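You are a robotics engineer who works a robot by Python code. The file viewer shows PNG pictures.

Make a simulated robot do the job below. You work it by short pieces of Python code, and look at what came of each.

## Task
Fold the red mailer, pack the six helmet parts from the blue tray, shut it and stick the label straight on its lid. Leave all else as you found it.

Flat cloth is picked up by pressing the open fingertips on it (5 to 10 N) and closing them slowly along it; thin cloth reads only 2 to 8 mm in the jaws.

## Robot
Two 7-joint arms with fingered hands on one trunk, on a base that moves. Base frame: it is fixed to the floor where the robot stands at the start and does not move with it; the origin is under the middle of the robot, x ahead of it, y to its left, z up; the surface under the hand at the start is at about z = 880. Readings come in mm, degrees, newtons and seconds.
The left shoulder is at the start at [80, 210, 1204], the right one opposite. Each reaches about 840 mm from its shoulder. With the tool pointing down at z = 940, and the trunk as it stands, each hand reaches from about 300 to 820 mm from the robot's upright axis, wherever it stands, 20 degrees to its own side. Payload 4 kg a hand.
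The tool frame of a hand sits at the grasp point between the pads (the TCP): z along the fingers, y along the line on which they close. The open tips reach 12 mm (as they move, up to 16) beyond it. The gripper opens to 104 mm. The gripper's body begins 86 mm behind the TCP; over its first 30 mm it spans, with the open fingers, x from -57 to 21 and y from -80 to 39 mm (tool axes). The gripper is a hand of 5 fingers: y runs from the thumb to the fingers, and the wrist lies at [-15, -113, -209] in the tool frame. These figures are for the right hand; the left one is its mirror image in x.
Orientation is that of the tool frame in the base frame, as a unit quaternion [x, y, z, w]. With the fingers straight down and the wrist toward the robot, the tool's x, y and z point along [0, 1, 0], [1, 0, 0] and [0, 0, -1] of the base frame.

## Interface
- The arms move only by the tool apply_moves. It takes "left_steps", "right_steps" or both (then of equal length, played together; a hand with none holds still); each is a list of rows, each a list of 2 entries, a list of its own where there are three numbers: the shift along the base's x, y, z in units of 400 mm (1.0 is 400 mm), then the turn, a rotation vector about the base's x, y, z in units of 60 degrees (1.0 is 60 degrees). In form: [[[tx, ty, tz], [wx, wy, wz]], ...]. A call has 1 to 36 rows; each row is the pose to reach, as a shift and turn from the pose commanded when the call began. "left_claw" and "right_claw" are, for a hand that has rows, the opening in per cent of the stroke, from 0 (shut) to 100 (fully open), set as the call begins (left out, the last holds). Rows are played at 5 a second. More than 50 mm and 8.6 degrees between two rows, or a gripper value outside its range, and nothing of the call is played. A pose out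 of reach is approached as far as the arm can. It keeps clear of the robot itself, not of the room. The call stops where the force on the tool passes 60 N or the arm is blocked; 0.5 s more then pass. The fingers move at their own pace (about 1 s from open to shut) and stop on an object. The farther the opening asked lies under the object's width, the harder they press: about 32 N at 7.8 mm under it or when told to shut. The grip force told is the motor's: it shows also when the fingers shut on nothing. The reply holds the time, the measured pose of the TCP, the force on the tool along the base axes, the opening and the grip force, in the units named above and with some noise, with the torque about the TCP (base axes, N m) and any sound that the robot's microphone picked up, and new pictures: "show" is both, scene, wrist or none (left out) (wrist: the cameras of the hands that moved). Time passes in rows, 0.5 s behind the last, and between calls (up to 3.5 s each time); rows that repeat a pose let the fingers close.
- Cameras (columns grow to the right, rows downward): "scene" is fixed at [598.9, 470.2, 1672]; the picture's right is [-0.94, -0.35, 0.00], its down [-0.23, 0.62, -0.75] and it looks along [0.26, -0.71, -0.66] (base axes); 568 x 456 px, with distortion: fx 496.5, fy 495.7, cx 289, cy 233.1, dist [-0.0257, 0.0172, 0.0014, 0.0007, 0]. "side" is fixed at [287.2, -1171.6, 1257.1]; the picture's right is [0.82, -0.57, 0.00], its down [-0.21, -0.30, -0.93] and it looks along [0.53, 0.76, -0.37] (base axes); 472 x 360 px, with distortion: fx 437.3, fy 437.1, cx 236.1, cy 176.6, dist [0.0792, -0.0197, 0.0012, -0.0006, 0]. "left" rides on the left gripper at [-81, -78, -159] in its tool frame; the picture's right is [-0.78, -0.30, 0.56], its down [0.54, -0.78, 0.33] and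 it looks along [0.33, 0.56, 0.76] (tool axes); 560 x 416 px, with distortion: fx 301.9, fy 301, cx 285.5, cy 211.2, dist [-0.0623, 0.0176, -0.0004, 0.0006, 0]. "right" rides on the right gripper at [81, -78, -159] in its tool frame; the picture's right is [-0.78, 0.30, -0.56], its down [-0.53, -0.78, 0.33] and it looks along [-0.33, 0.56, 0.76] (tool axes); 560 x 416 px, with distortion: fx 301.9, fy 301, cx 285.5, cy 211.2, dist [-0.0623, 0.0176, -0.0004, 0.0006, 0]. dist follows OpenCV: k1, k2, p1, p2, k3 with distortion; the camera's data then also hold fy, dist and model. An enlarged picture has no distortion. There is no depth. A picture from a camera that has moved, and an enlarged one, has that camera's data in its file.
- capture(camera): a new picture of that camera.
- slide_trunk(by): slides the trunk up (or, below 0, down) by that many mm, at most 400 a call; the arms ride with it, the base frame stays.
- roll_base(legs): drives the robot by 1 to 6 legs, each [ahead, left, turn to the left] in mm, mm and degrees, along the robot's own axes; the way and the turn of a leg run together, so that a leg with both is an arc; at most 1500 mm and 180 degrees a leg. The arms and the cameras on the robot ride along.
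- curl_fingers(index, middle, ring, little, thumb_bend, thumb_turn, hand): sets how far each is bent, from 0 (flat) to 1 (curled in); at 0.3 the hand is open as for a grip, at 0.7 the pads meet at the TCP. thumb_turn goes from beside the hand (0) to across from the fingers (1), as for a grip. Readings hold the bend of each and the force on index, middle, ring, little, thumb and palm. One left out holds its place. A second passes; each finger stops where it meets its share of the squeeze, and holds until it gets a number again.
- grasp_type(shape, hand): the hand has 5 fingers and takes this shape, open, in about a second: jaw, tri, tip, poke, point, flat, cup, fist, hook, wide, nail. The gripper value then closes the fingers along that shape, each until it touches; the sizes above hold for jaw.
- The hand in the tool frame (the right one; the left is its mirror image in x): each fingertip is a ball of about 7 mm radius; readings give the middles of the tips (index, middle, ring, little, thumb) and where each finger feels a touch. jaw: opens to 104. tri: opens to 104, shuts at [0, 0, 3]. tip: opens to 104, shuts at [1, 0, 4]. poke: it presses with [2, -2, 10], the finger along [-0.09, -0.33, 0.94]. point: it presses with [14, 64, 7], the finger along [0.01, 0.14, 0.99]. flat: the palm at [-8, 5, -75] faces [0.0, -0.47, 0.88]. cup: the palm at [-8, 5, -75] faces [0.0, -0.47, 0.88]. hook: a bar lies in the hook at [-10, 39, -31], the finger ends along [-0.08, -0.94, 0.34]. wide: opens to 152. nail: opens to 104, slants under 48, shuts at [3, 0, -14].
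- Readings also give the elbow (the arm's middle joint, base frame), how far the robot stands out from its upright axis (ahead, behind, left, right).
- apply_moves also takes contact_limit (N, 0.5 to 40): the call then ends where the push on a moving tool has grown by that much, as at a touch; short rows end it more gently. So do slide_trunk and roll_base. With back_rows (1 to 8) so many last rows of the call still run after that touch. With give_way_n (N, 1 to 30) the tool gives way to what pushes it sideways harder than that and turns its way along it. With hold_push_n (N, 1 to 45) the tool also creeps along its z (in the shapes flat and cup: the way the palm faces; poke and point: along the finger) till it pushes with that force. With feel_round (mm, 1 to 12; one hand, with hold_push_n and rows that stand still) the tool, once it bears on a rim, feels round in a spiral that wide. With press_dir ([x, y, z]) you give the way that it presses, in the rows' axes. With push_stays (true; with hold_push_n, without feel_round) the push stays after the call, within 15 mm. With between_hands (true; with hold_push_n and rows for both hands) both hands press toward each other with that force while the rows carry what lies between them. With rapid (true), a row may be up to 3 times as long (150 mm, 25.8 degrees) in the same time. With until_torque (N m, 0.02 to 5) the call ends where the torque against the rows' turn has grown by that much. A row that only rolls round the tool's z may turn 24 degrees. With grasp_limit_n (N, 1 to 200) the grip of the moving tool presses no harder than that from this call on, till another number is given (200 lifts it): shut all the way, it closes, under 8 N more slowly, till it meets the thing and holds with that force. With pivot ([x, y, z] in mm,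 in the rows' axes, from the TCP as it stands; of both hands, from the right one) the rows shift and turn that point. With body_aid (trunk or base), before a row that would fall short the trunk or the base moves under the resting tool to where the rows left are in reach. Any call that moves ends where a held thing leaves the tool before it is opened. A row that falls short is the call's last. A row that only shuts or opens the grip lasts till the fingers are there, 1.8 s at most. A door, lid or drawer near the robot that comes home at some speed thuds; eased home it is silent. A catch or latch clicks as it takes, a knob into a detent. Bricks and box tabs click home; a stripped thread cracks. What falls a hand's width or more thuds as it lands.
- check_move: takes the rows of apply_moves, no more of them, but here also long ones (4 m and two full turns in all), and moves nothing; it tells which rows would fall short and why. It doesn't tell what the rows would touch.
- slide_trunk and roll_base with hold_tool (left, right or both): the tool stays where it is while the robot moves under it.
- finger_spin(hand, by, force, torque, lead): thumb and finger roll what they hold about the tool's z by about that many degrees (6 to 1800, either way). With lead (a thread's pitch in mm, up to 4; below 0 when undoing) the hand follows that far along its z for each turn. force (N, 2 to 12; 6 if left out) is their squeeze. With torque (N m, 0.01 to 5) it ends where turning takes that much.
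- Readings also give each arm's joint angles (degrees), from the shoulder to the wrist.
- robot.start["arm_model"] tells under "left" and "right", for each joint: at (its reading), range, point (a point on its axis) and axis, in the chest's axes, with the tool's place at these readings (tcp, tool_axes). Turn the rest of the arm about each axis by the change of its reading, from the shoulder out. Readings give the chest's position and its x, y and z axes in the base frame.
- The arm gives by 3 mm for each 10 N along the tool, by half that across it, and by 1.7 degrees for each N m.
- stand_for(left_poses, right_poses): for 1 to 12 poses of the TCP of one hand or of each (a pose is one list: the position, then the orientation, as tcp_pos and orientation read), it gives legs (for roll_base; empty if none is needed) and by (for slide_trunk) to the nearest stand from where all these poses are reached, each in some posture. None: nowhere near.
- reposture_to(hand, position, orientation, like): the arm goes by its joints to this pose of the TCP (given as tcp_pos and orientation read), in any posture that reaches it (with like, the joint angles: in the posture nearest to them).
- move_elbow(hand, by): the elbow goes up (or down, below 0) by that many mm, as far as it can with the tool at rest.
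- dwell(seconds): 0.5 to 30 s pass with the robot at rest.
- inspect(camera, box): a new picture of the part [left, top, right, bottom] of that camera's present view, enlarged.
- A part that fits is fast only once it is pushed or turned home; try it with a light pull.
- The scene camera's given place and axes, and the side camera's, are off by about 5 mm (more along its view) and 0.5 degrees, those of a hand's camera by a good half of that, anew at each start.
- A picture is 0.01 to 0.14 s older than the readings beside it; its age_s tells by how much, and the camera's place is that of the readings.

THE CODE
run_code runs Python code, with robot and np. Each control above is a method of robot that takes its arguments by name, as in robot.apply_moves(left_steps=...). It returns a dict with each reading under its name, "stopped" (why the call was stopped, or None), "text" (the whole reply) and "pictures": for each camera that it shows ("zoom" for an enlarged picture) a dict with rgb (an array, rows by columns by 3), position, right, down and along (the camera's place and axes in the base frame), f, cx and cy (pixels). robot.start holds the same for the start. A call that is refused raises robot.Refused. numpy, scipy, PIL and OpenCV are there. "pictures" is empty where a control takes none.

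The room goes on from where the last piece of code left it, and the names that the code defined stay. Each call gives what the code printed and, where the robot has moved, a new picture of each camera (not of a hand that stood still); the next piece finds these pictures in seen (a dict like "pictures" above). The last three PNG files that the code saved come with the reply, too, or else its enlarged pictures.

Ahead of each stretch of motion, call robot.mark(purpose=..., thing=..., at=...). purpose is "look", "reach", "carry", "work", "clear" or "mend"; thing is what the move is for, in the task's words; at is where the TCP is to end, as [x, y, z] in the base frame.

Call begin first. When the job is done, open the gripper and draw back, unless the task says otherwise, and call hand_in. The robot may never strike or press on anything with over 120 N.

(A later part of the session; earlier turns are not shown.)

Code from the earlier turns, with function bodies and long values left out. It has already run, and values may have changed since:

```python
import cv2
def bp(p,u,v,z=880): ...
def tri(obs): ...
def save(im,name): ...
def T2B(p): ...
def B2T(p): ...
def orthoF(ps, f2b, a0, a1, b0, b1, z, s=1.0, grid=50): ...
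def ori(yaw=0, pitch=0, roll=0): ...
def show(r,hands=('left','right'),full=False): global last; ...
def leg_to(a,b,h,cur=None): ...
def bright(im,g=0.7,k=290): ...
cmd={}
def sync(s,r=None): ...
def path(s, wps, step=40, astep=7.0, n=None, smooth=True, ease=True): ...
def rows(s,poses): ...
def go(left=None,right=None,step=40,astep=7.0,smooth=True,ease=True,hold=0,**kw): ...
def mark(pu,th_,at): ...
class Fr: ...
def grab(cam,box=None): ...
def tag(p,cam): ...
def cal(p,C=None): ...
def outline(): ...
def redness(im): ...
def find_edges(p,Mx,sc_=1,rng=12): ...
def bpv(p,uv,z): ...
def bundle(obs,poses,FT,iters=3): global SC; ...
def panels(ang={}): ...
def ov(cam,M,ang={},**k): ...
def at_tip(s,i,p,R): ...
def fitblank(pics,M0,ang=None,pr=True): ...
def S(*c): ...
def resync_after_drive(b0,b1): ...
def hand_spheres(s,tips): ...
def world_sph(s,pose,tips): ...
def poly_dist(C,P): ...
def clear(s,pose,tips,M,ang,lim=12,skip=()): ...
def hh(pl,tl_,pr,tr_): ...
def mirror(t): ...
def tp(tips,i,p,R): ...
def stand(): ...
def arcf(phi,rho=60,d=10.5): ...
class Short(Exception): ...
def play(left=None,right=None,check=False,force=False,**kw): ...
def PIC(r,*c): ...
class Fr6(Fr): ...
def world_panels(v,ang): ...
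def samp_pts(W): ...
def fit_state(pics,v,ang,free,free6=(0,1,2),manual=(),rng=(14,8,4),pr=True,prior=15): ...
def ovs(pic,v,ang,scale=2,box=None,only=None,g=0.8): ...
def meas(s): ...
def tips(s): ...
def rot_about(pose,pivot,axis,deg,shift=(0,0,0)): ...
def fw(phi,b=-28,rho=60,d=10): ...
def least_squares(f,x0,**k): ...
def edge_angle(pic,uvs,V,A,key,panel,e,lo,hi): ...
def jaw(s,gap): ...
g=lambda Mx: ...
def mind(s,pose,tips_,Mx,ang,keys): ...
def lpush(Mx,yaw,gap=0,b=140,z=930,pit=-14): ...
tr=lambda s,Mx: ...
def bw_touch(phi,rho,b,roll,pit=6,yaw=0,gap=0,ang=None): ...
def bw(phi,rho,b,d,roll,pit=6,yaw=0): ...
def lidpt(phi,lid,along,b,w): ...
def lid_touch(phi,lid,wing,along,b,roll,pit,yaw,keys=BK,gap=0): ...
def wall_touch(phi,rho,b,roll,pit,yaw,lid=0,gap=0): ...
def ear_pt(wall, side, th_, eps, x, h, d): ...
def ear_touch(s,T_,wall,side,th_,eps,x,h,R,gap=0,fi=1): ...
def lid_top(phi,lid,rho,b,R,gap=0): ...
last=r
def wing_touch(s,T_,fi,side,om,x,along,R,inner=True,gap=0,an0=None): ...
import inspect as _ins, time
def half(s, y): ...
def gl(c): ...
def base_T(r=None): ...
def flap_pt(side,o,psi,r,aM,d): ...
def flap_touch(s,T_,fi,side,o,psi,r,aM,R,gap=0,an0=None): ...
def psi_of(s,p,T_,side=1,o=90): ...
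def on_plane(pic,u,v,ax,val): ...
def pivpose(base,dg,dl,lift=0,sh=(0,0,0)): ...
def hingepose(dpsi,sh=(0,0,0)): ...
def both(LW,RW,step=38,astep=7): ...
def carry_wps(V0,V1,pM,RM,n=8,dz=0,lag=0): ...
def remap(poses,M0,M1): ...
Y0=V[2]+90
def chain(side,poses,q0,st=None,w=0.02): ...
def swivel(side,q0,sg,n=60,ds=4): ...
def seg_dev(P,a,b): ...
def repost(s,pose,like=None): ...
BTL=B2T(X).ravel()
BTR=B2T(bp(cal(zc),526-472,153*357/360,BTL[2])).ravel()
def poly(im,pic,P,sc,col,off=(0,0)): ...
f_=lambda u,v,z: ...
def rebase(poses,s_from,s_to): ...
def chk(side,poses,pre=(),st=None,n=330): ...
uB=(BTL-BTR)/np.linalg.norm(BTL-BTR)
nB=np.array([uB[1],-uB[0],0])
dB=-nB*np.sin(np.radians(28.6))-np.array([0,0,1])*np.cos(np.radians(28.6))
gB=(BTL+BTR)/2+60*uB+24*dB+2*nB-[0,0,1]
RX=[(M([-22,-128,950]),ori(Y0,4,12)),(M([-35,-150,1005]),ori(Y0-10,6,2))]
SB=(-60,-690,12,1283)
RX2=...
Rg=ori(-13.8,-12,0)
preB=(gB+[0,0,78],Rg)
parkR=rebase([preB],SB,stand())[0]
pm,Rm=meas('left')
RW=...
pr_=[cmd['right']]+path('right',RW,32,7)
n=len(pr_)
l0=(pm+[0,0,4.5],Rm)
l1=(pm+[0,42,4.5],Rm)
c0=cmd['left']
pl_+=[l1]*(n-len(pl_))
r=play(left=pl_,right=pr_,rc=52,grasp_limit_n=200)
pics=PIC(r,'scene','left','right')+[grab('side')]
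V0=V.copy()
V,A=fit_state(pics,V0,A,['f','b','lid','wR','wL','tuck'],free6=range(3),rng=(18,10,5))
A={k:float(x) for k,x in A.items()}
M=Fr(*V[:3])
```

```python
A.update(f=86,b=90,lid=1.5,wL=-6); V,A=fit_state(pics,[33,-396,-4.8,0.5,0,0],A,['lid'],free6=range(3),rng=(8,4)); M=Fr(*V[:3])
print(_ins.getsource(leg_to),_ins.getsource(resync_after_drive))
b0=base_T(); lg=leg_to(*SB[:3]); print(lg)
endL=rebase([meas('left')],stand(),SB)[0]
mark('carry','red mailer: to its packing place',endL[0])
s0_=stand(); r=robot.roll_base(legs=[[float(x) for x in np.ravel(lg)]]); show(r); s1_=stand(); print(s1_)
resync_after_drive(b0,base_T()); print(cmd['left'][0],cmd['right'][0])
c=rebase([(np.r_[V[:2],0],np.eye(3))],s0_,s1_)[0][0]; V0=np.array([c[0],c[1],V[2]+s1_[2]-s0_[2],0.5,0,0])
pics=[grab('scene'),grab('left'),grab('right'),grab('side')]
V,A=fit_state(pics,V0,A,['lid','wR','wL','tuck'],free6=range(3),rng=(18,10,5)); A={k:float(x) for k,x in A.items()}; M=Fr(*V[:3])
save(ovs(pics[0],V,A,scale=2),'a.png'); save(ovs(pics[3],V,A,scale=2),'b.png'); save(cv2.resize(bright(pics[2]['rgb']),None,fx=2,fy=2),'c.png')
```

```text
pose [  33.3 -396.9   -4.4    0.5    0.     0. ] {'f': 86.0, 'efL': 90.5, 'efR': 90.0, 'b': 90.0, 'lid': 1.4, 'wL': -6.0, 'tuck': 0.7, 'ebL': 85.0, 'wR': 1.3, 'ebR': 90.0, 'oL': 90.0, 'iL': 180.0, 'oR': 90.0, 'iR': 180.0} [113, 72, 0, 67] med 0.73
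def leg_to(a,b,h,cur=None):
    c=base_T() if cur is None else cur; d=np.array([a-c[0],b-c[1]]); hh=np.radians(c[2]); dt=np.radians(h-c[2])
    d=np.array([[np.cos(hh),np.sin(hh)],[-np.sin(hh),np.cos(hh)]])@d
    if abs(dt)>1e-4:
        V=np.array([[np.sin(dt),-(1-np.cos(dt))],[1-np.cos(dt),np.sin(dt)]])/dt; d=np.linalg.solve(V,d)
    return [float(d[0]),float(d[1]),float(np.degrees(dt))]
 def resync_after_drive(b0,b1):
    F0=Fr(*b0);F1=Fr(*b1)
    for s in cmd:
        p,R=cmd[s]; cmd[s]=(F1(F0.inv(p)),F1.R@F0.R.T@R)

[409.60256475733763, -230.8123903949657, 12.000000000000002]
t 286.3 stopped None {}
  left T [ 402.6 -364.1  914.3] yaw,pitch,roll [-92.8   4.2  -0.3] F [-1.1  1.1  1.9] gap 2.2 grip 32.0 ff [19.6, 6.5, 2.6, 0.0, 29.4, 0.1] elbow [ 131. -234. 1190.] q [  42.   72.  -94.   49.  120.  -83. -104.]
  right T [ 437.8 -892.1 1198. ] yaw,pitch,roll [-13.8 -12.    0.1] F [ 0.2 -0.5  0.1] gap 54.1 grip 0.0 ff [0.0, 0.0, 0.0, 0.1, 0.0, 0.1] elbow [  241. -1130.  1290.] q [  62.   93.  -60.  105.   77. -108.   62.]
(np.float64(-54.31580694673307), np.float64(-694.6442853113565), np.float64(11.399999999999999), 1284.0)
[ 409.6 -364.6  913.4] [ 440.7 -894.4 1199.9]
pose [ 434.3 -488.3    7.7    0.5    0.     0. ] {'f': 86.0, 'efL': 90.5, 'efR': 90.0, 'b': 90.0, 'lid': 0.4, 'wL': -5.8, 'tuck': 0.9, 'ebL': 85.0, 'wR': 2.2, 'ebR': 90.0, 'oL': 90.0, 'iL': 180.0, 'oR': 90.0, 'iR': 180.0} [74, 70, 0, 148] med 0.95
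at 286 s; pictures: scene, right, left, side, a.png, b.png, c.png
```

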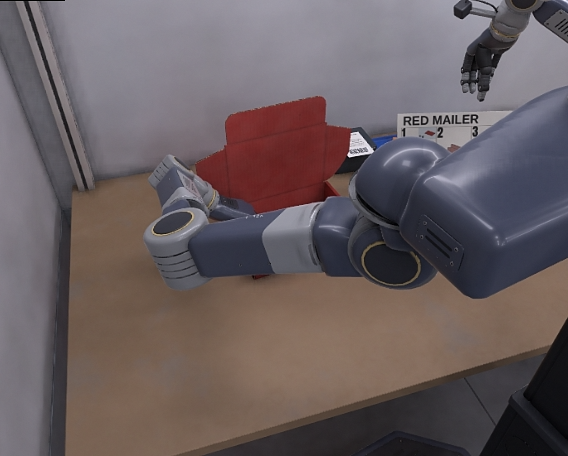

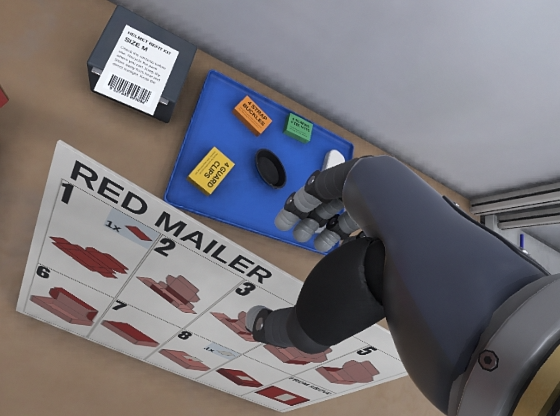

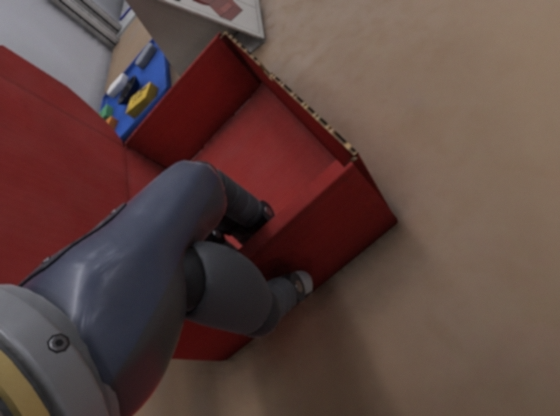

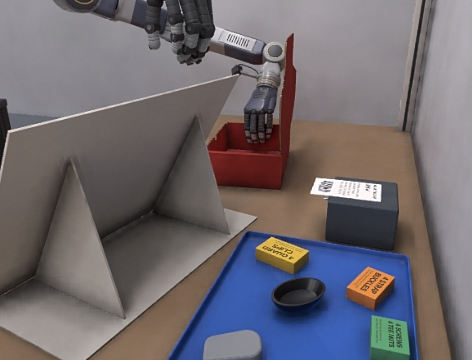

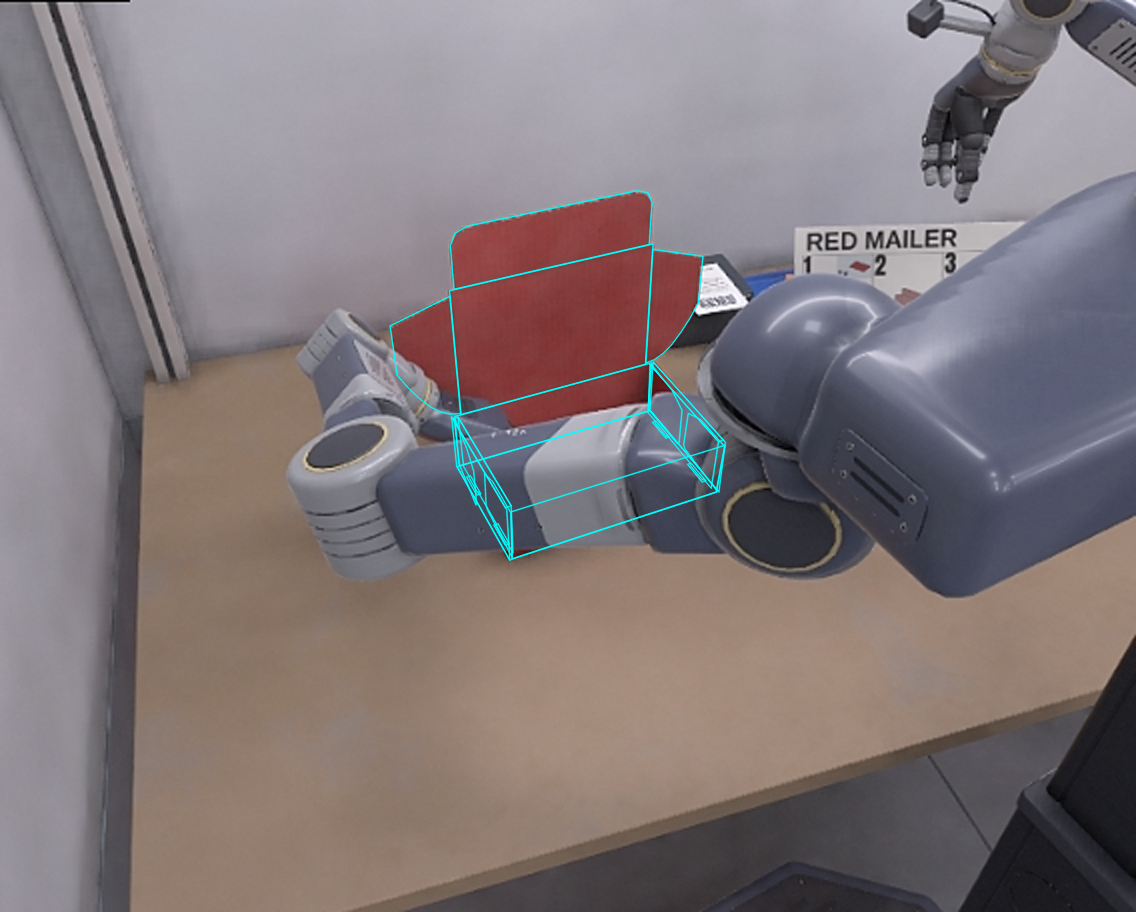

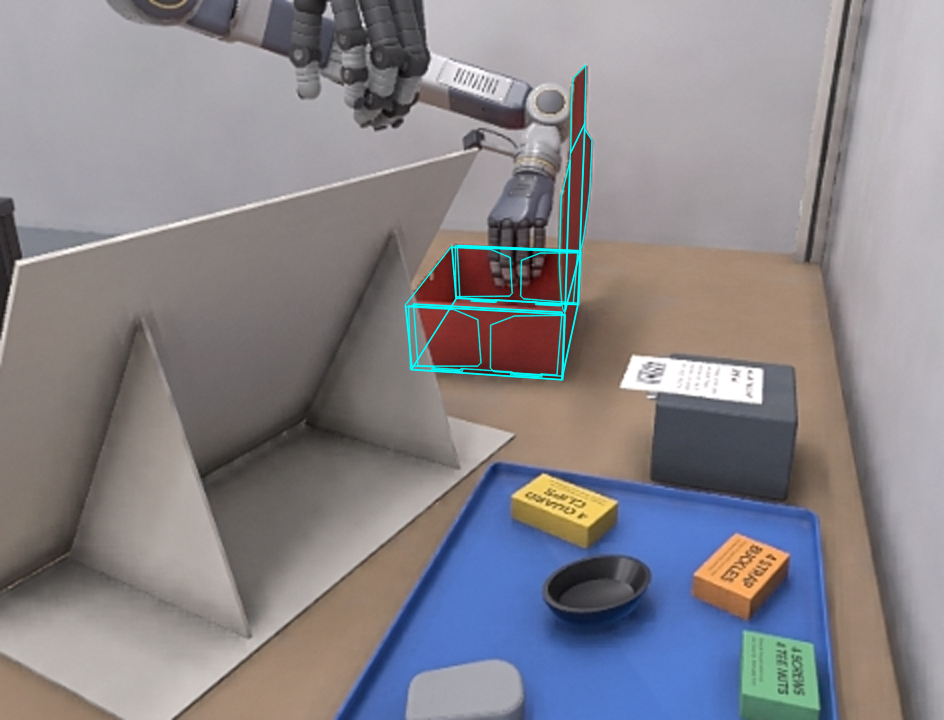

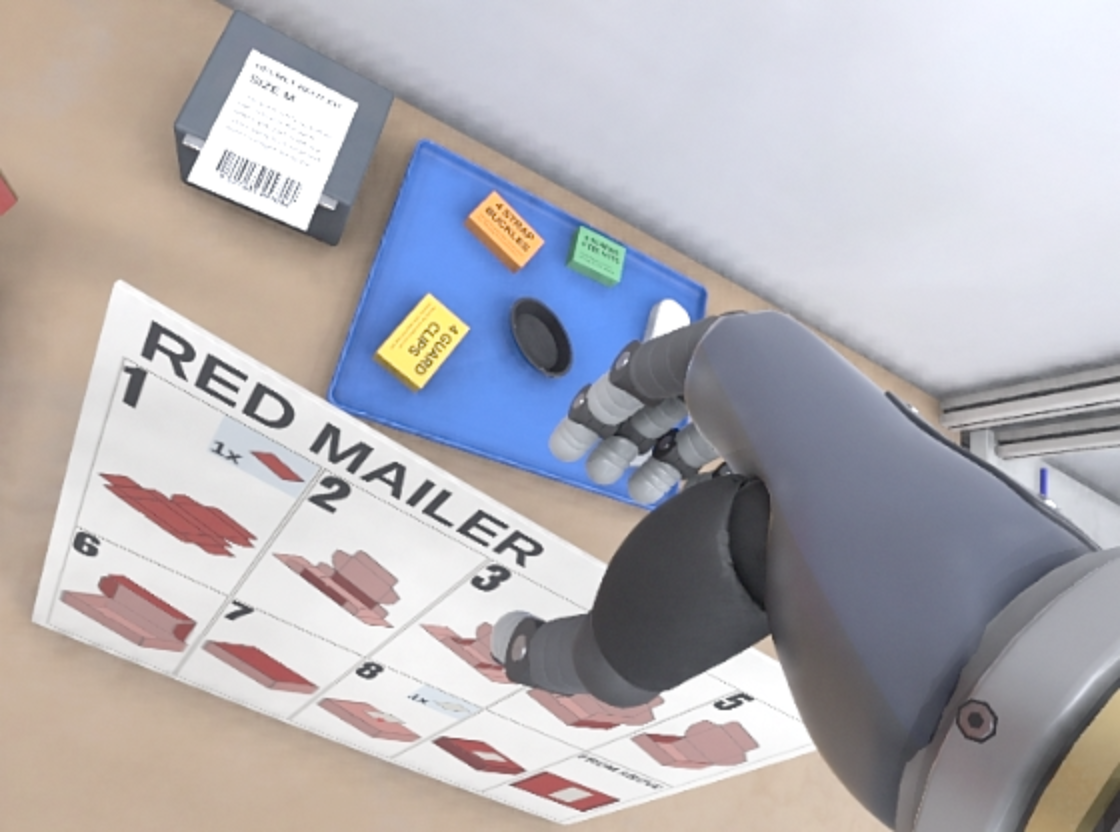

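```python
sync('left'); sync('right')
z1=grab('right',(80,10,220,114)); z2=grab('right',(165,60,385,223)); z3=grab('left',(85,30,195,112))
RC0=grab('right'); ZT0=z2; ZL0=z3; ZLab0=z1
save(cv2.resize(z1['rgb'],None,fx=1.6,fy=1.6),'a.png'); save(cv2.resize(bright(z2['rgb']),None,fx=1.8,fy=1.8),'b.png'); save(cv2.resize(bright(z3['rgb']),None,fx=1.5,fy=1.5),'c.png')
```

```text
at 286 s; pictures: a.png, b.png, c.png
```

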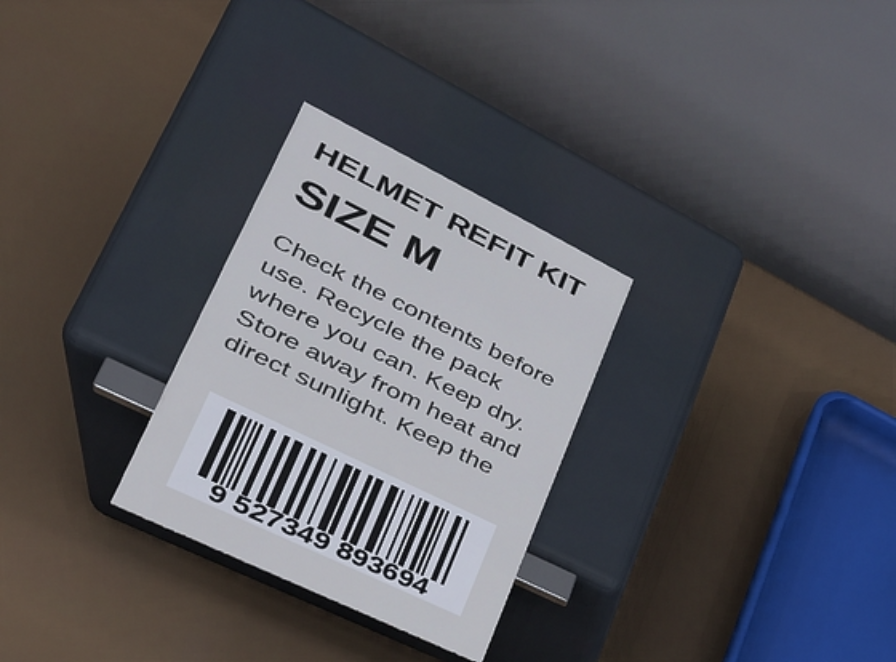

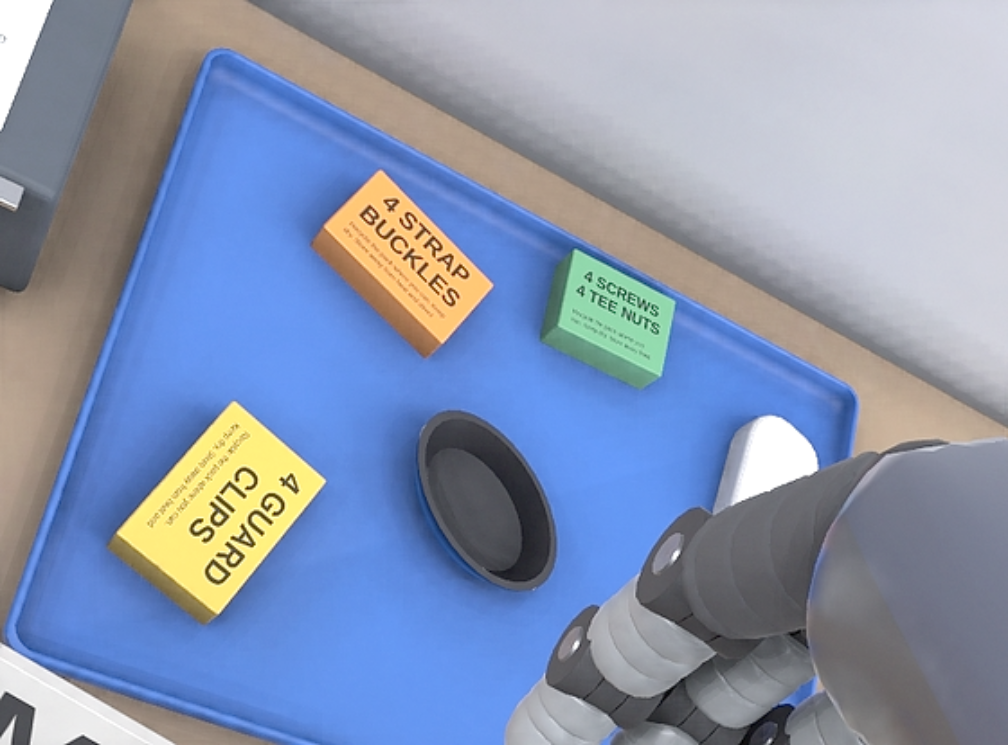

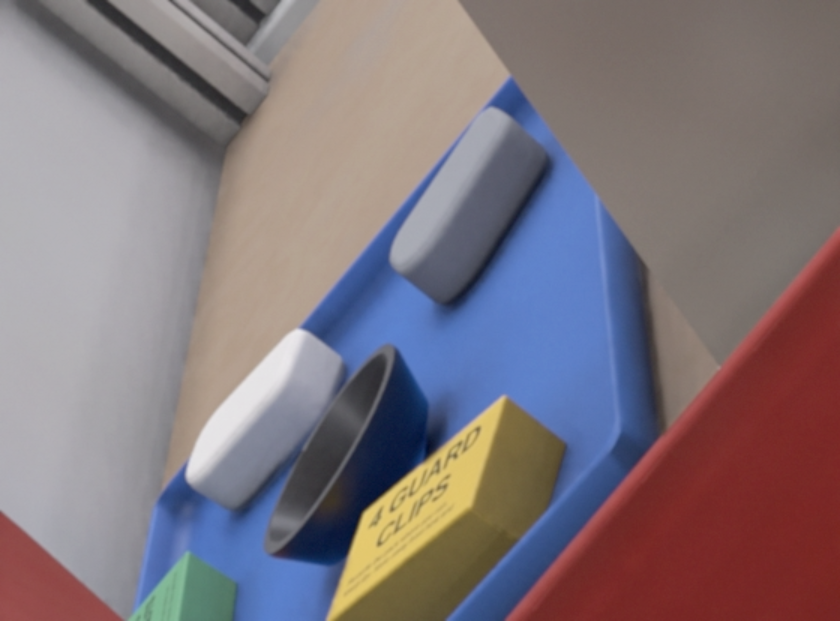

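```python
Rg=ori(-6,-13,0)
mark('reach','instruction board, which bars the way to the tray',gB)
r=go(right=[(gB+[2,0,40],Rg),(gB,Rg)],step=22)
r=play(right=[cmd['right']]*3,rc=0)
print(r['right_touch'],r['right_wrist_torque'])
def board_pose(pr=True):
    pd=grab('side'); return pd
pd=grab('side'); save(cv2.resize(bright(pd['rgb']),None,fx=2,fy=2),'a.png')
```

```text
t 287.7 stopped None {}
  right T [ 435.2 -885.4 1123.6] yaw,pitch,roll [ -6.3 -13.   -0.2] F [-0.1 -0.1  0.5] gap 54.1 grip 0.1 ff [0.0, 0.0, 0.0, 0.0, 0.0, 0.0] elbow [  218. -1143.  1273.] q [ 66.  89. -73. 110.  73. -94.  58.]
t 290.4 stopped None {}
  right T [ 435.  -885.3 1123.8] yaw,pitch,roll [ -5.9 -13.3  -0.1] F [ 0.1 -0.3  0.2] gap 0.0 grip 32.1 ff [18.4, 7.2, 4.4, 2.7, 32.1, 0.0] elbow [  218. -1140.  1274.] q [ 67.  89. -73. 110.  74. -94.  57.]
[[7.0, 0.9, 3.1], [-12.4, -1.4, 2.0], [-27.7, -2.7, -0.8], [-42.3, -0.4, -12.8], [0.6, -3.1, 3.9]] [0.23, -0.06, 0.1]
at 290 s; pictures: scene, right, side, a.png
```

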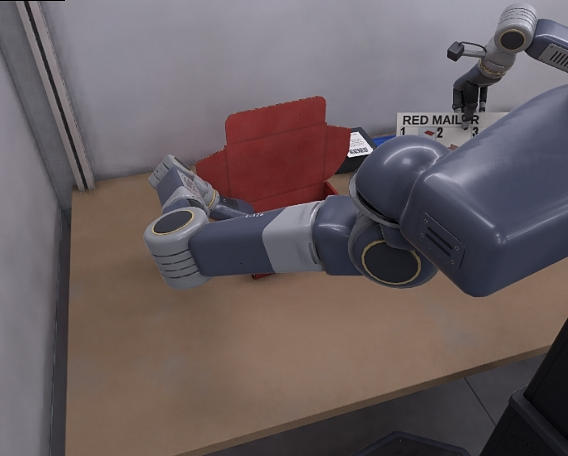

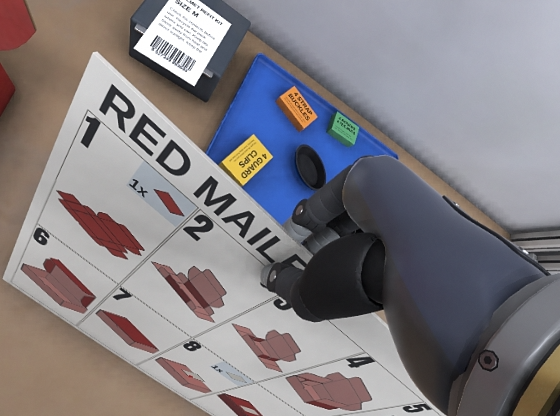

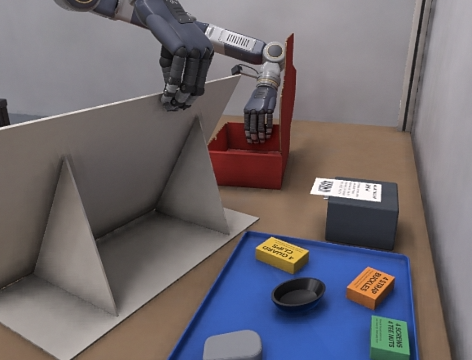

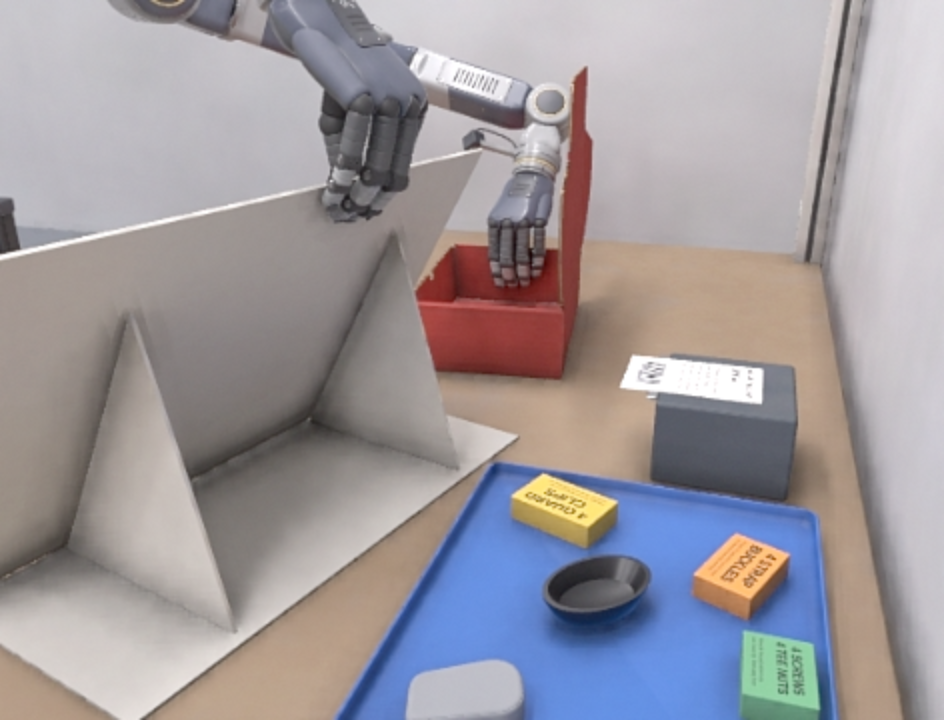

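```python
BG0=cmd['right']; g_=BG0[0]
BW=[(g_+[-42,-35,1.5],Rg),(g_+[-85,-200,1.5],Rg),(g_+[-122,-445,0],ori(-8,-13,0))]
mark('carry','instruction board, set aside',BW[-1][0])
r=go(right=BW,step=22)
print(r['right_touch'],r['right_wrist_torque'])
pd=grab('side'); save(cv2.resize(bright(pd['rgb']),None,fx=2,fy=2),'a.png')
```

```text
t 296.4 stopped None {}
  right T [  314.  -1331.4  1125.6] yaw,pitch,roll [ -8.4 -13.2   0.2] F [ 0.4 -0.3 -0.2] gap 0.0 grip 32.5 ff [21.8, 6.0, 4.2, 0.2, 32.2, 0.0] elbow [   32. -1177.  1215.] q [104.  79. -53.  62.  74. -96. -29.]
[[7.9, 1.2, 4.3], [-8.4, -1.4, 1.6], [-25.5, -4.0, -1.6], None, [0.4, -2.6, 4.4]] [0.26, 0.0, -0.1]
at 296 s; pictures: scene, right, side, a.png
```

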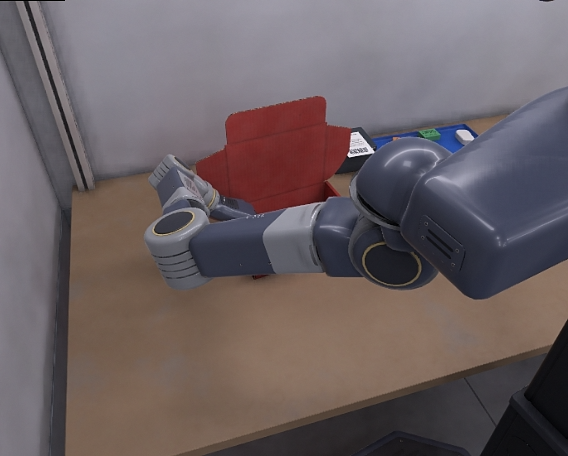

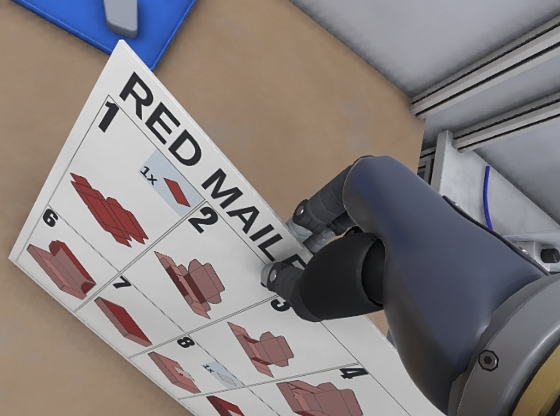

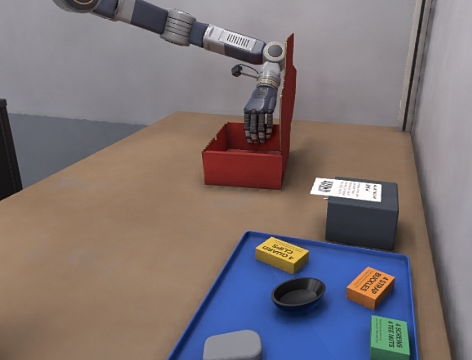

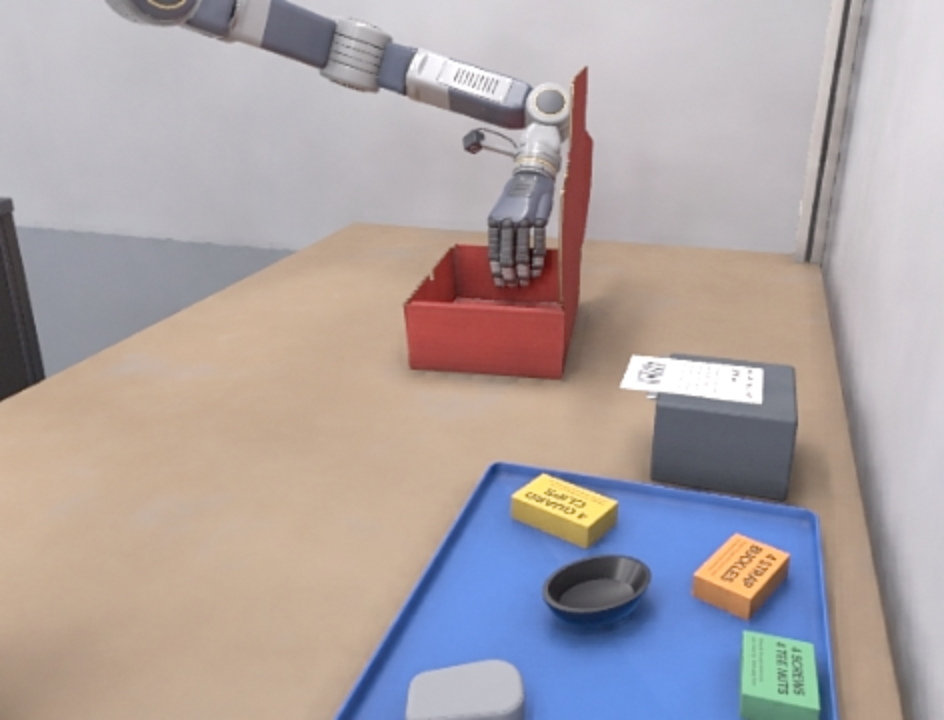

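```python
pr_=grab('right'); f_=lambda p,u,v,z:B2T(bp(cal(p),u,v,z)).ravel().round(1)
BTL2=f_(pr_,122,39,1146); BFL2=f_(pr_,9,257,881); print('top-left',BTL2,'foot-left',BFL2,'foot line',f_(pr_,100,335,881),f_(pr_,190,414,881)); BG1=cmd['right']; BM1=meas('right')
ZS1=grab('side',(235,222,345,306)); ZS2=grab('side',(330,255,430,331)); ZS3=grab('side',(190,284,290,360)); ZR1=grab('right',(60,0,200,104)); ZSc=grab('scene',(380,110,500,206))
save(np.hstack([cv2.resize(bright(z_['rgb']),None,fx=1.5,fy=1.5)[:536] for z_ in (ZS1,ZS2)]),'a.png')
save(np.hstack([cv2.resize(bright(z_['rgb']),None,fx=1.5,fy=1.5)[:536] for z_ in (ZS3,ZR1)]),'b.png')
save(cv2.resize(bright(ZT0['rgb'],0.9,260),None,fx=2.2,fy=2.2),'c.png')
```

```text
top-left [  387.9 -1197.4  1146. ] foot-left [  251.6 -1137.4   881. ] foot line [  199.5 -1255.7   881. ] [  134. -1393.   881.]
at 296 s; pictures: a.png, b.png, c.png
```

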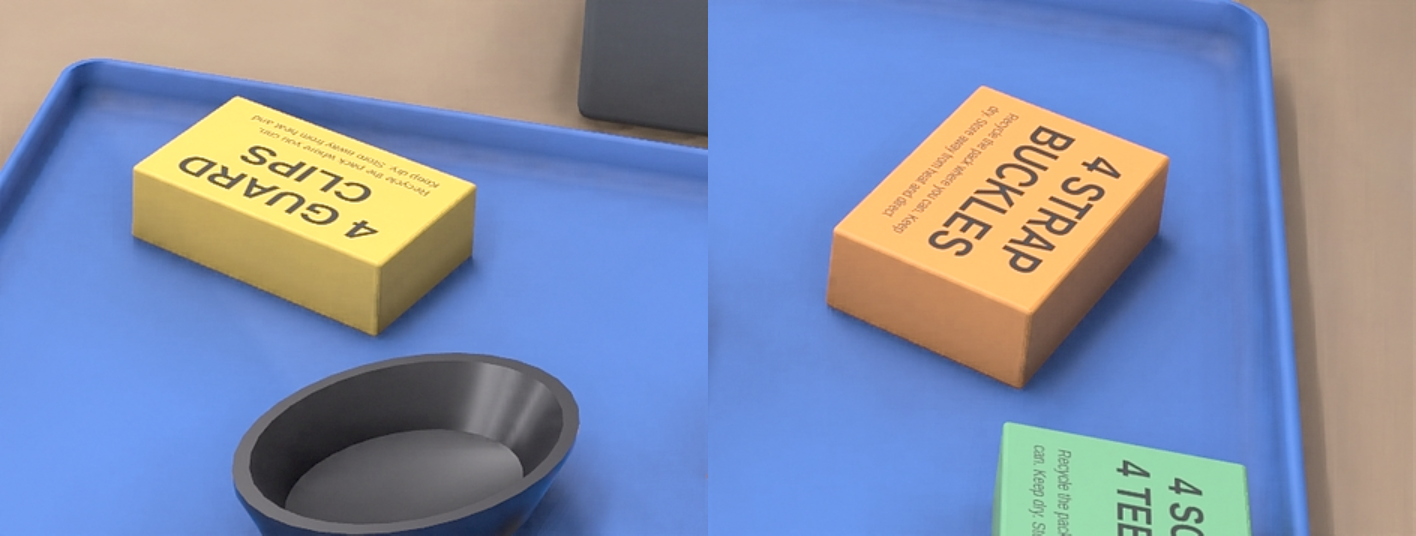

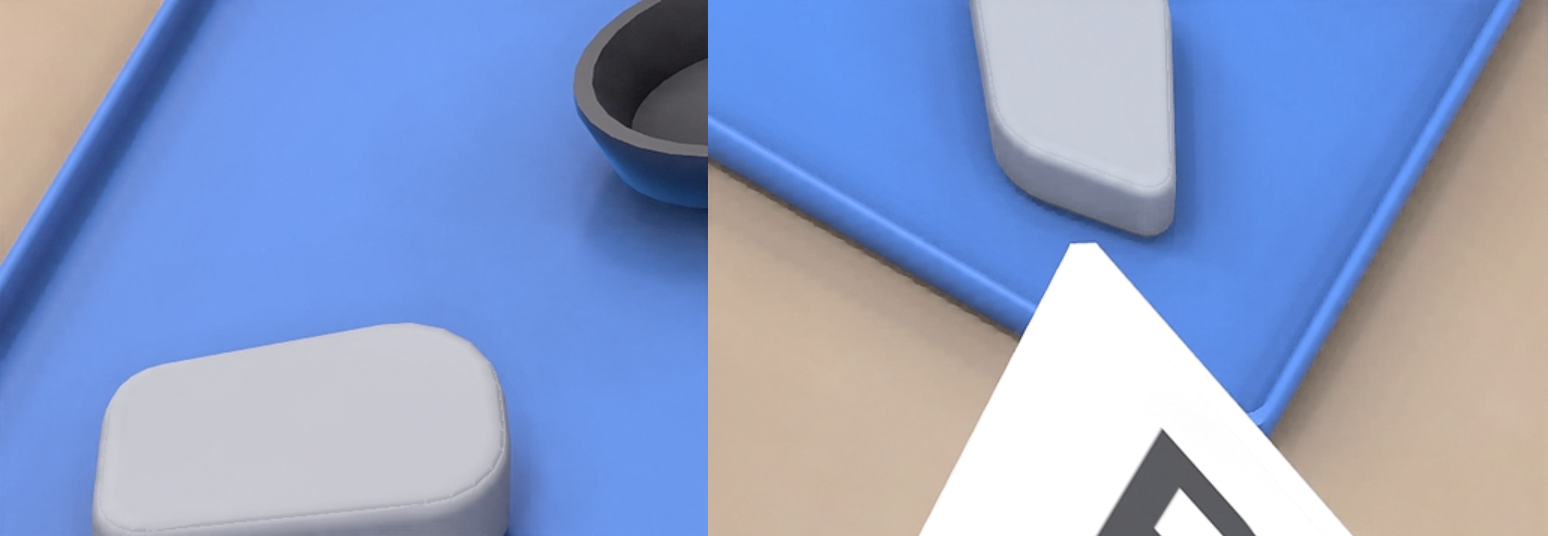

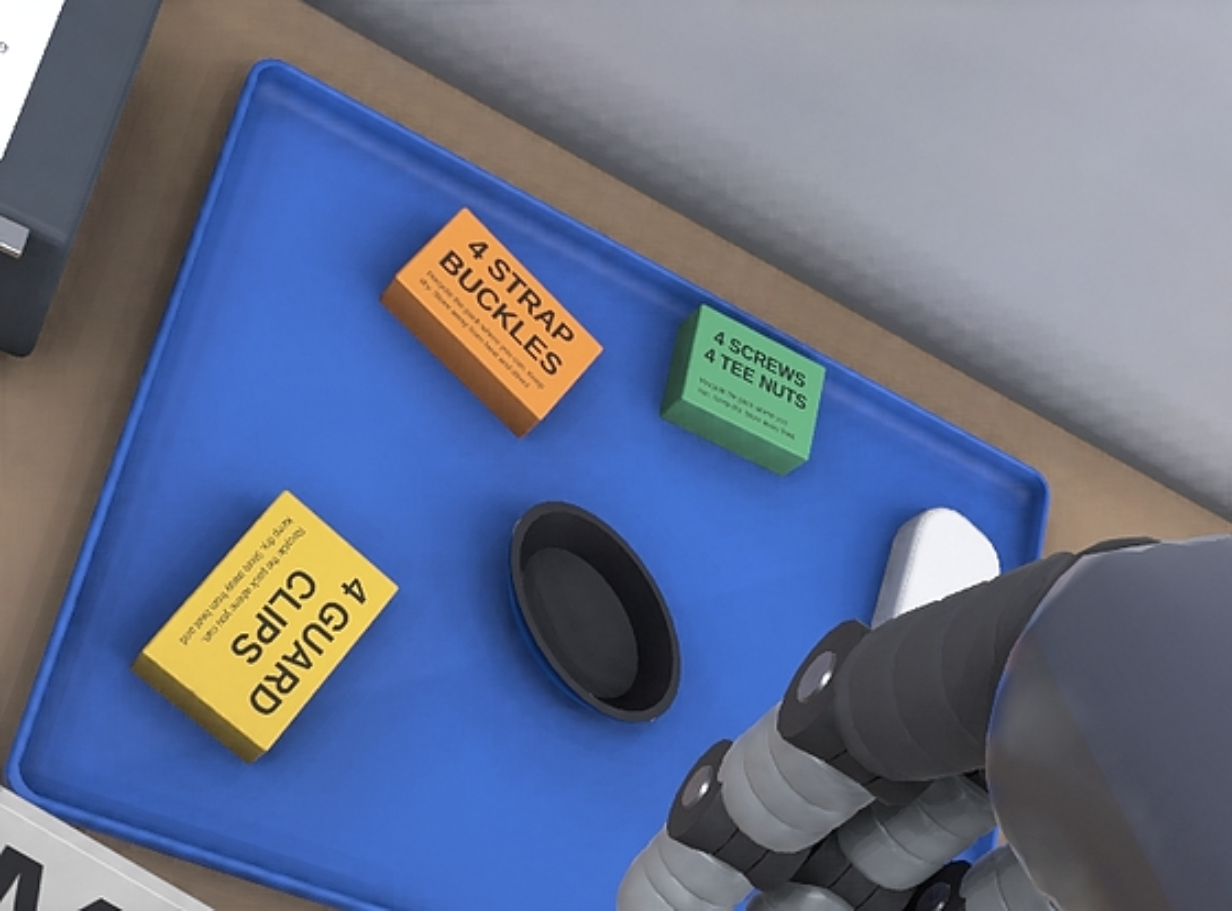

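```python
def tr2(p1,uv1,s1,p2,uv2,s2):
    X,res_=tri([(cal(p1),uv1[0]/s1,uv1[1]/s1),(cal(p2),uv2[0]/s2,uv2[1]/s2)]); return B2T(X).ravel(),res_.max()
IT={}
for nm,ps,sv,rv in (('yellow',ZS1,[(236,96),(476,185),(381,268),(132,168)],[(143,651),(286,490),(399,588),(266,752)]),
                    ('orange',ZS2,[(273,86),(460,158),(323,313),(126,230)],[(396,275),(466,207),(603,348),(541,422)]),
                    ('green',ZS2,[(295,422),(539,465)],[(683,398),(701,303),(826,368),(808,459)])):
    o=[tr2(ps,a_,1.5,ZT0,b_,2.2) for a_,b_ in zip(sv,rv)]; z=np.mean([x[0][2] for x in o]); P4=[x[0] for x in o]+[f_(ZT0,u/2.2,v/2.2,z) for u,v in rv[len(o):]]; P4=np.array(P4)
    e1=(P4[1]-P4[0]+P4[2]-P4[3])/2; e2=(P4[0]-P4[3]+P4[1]-P4[2])/2
    IT[nm]=dict(c=P4.mean(0),ang=np.degrees(np.arctan2(e1[1],e1[0])),la=np.linalg.norm(e1),lb=np.linalg.norm(e2)); print(nm,P4.round(0).tolist(),[round(x[1],1) for x in o],{k:np.round(v,1) for k,v in IT[nm].items()})
X=tr2(ZS1,(379,336),1.5,ZT0,(252,763),2.2) if False else None
print('floor (yellow corner foot)',tr2(ZS1,(134,238),1.5,ZT0,(252,763),2.2))
cup_r=[(512,562),(525,520),(557,502),(600,520),(645,575),(678,650),(672,702),(640,722),(595,705),(540,640)]; cup_s=[(233,475),(265,415),(340,372),(440,353),(520,362),(575,400),(572,450),(500,505),(400,533),(290,522)]
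for z in (903,908,913):
    o=[]
    for p_,pts,s_ in ((ZT0,cup_r,2.2),(ZS1,cup_s,1.5)):
        Q=np.array([f_(p_,u/s_,v/s_,z)[:2] for u,v in pts],np.float32); o.append(cv2.fitEllipse(Q))
    print(z,[np.round([e[0][0],e[0][1],e[1][0],e[1][1],e[2]]).tolist() for e in o])
for z in (898,903,908):
    print(z,'grey side',[f_(ZS3,u/1.5,v/1.5,z)[:2].round(0).tolist() for u,v in ((125,378),(410,323),(485,360),(495,480),(105,528))],'right',[f_(ZR1,(u-708)/1.5,v/1.5,z)[:2].round(0).tolist() for u,v in ((1005,135),(1168,183),(1170,10),(975,10))])
im=orthoF([cal(ZL0)],lambda P:T2B(P),500,800,-1200,-900,z=905,s=2.5) if False else None
print('white left cam',[f_(ZL0,u/1.5,v/1.5,908)[:2].round(0).tolist() for u,v in ((300,328),(305,365),(235,470),(190,480),(192,450))],'right',[f_(ZT0,u/2.2,v/2.2,908)[:2].round(0).tolist() for u,v in ((915,520),(950,508),(997,555),(895,615))])
```

```text
yellow [[574.0, -855.0, 904.0], [639.0, -879.0, 904.0], [624.0, -921.0, 904.0], [558.0, -896.0, 904.0]] [np.float64(0.9), np.float64(1.2), np.float64(1.3), np.float64(0.9)] {'c': array([ 598.5, -887.9,  904.1]), 'ang': np.float64(-20.7), 'la': np.float64(69.7), 'lb': np.float64(44.5)}
orange [[726.0, -893.0, 902.0], [762.0, -908.0, 902.0], [737.0, -967.0, 902.0], [701.0, -952.0, 902.0]] [np.float64(1.1), np.float64(1.3), np.float64(1.4), np.float64(1.6)] {'c': array([ 731.4, -930. ,  902. ]), 'ang': np.float64(-22.5), 'la': np.float64(39.5), 'lb': np.float64(64.4)}
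green [[734.0, -1000.0, 902.0], [774.0, -999.0, 902.0], [773.0, -1054.0, 902.0], [734.0, -1055.0, 902.0]] [np.float64(1.2), np.float64(1.6)] {'c': array([  753.5, -1027.1,   902.1]), 'ang': np.float64(1.4), 'la': np.float64(39.5), 'lb': np.float64(54.8)}
floor (yellow corner foot) (array([ 558.9, -897.2,  885. ]), np.float64(0.945509423730897))
903 [[642.0, -988.0, 49.0, 81.0, 139.0], [642.0, -981.0, 53.0, 81.0, 139.0]]
908 [[640.0, -986.0, 49.0, 80.0, 139.0], [643.0, -988.0, 52.0, 80.0, 139.0]]
913 [[637.0, -984.0, 48.0, 79.0, 139.0], [644.0, -994.0, 52.0, 78.0, 139.0]]
898 grey side [[556.0, -1093.0], [597.0, -1067.0], [612.0, -1071.0], [620.0, -1097.0], [565.0, -1125.0]] right [[561.0, -1098.0], [574.0, -1129.0], [617.0, -1110.0], [586.0, -1080.0]]
903 grey side [[558.0, -1099.0], [599.0, -1072.0], [613.0, -1077.0], [621.0, -1102.0], [567.0, -1130.0]] right [[558.0, -1100.0], [570.0, -1130.0], [612.0, -1112.0], [582.0, -1082.0]]
908 grey side [[560.0, -1104.0], [600.0, -1078.0], [614.0, -1082.0], [623.0, -1107.0], [569.0, -1134.0]] right [[554.0, -1102.0], [567.0, -1132.0], [608.0, -1114.0], [578.0, -1084.0]]
white left cam [[667.0, -1117.0], [661.0, -1077.0], [699.0, -1056.0], [731.0, -1096.0], [734.0, -1123.0]] right [[727.0, -1102.0], [739.0, -1116.0], [730.0, -1141.0], [687.0, -1100.0]]
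at 296 s; pictures: none, as the robot has not moved
```

```python
IT['cup']=dict(c=np.array([641,-986,907.]),yaw=-41,w=51); IT['grey']=dict(c=np.array([590,-1101,903.]),yaw=-63,w=38); IT['white']=dict(c=np.array([700,-1113,905.]),yaw=-12,w=65)
IT['yellow'].update(yaw=69,w=44.5); IT['orange'].update(yaw=-22.5,w=40); IT['green'].update(yaw=0,w=40)
via=[(np.array([330,-1325,1205.]),ori(-8,-10,0)),(np.array([450,-1080,1190.]),ori(15,0,0)),(np.array([540,-930,1040.]),ori(15,0,0))]
for k,it in IT.items():
    for pit in (0,8):
        print(k,pit,chk('right',[(np.r_[it['c'][:2],960],ori(it['yaw'],pit,0)),(np.r_[it['c'][:2],900],ori(it['yaw'],pit,0))],via,n=200))
for pm_,ry in (([0,63,899],90),([0,5,899],0),([0,-59,899],0),([0,63,920],0)):
    q=(M(pm_),ori(V[2]+ry,0,0)); print(pm_,chk('right',[(M([-40,-150,1030]),ori(30,0,0)),(q[0]+[0,0,110],q[1]),q],via),clear('right',q,jaw('right',54 if pm_[2]<910 else 76),M,A,lim=15,skip=('base','ebL','efL','ebR','efR','oL','oR')))
```

```text
yellow 0 every row is in reach
yellow 8 every row is in reach
orange 0 every row is in reach
orange 8 every row is in reach
green 0 right hand would fall short: row 4, 5 (row 4: joint 4 at its end (1 is at the shoulder); short by 5.0 mm and 0.0 degrees; the last pose is in reach with the trunk moved by -100.0 mm; with body_aid the
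green 8 every row is in reach
cup 0 every row is in reach
cup 8 every row is in reach
grey 0 every row is in reach
grey 8 every row is in reach
white 0 every row is in reach
white 8 every row is in reach
[0, 63, 899] every row is in reach ['lid-wrist 11', 'tuck-wrist 13', 'sL-mid 9', 'sL-ring 12', 'iL-mid -1', 'iL-ring 5', 'table-midT 4']
[0, 5, 899] every row is in reach ['table-midT 4']
[0, -59, 899] every row is in reach ['sR-lit 10', 'iR-lit 9', 'iR-litT 14', 'table-midT 4']
[0, 63, 920] every row is in reach []
at 296 s; pictures: scene, side
```

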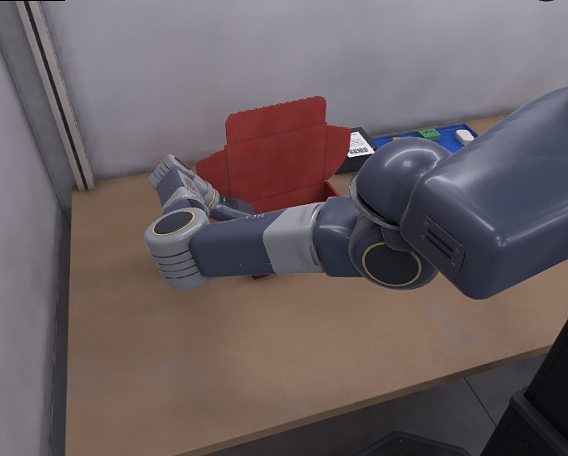

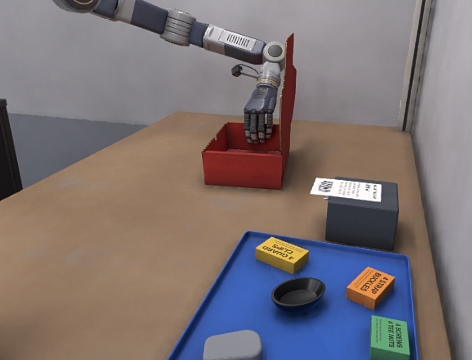

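```python
IT['yellow'].update(yaw=-21,w=70)
def pick_pose(k,z=900,pit=0,dx=3,dy=0):
    it=IT[k]; R_=ori(it['yaw'],pit,0); Rh=ori(it['yaw'],0,0); return (np.r_[it['c'][:2],z]+Rh[:,0]*dx+Rh[:,1]*dy,R_)
gy=pick_pose('yellow',dx=5); preY=(gy[0]+[0,0,70],gy[1])
RW=[(cmd['right'][0]+[8,0,72],cmd['right'][1]),(np.array([440,-1100,1195.]),ori(-12,-4,0)),(np.array([570,-915,1040.]),ori(-19,0,0)),preY]
LW=[(cmd['left'][0]+[0,0,85],cmd['left'][1]),(M([-45,245,1025]),ori(V[2]-80,15,0))]
pr_=[cmd['right']]+path('right',RW,38,7); pl_=[cmd['left']]+path('left',LW,28,6); pl_+=[pl_[-1]]*(len(pr_)-len(pl_))
print([(q[0].round(0).tolist(),c) for q in pl_ for c in [clear('left',q,jaw('left',46),M,A,lim=8)] if c])
print([c[3][3].round(0).tolist() for c in chain('right',pr_,last['right_joint angles'])[::3]])
mark('reach','helmet part: yellow box of guard clips',preY[0])
r=play(left=pl_,right=pr_,lc=46,rc=83)
ZP=grab('right',(170,100,400,271)); RC1=PIC(r,'right')[0] if False else grab('right')
save(cv2.resize(bright(RC1['rgb']),None,fx=2,fy=2),'a.png')
```

```text
[]
[[36.0, -1176.0, 1215.0], [56.0, -1184.0, 1262.0], [58.0, -1181.0, 1237.0], [82.0, -1179.0, 1226.0], [138.0, -1170.0, 1229.0], [193.0, -1146.0, 1213.0], [232.0, -1113.0, 1187.0], [258.0, -1079.0, 1165.0]]
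t 303.1 stopped None {}
  left T [ 357.4 -251.9 1025.8] yaw,pitch,roll [-72.3  15.2   0. ] F [-0.1 -0.5 -0.4] gap 47.3 grip 0.1 ff [0.0, 0.0, 0.0, 0.0, 0.0, 0.0] elbow [  33. -186. 1216.] q [ 64.  78. -86.  54. 130. -91. -96.]
  right T [ 599.6 -882.5  970.9] yaw,pitch,roll [-20.8   0.1  -0.2] F [ 0.3 -0.6  0.7] gap 88.8 grip 0.0 ff [0.1, 0.0, 0.0, 0.1, 0.0, 0.1] elbow [  266. -1061.  1155.] q [ 48.  65. -81.  80.  31. -76.  64.]
at 303 s; pictures: scene, right, left, side, a.png
```

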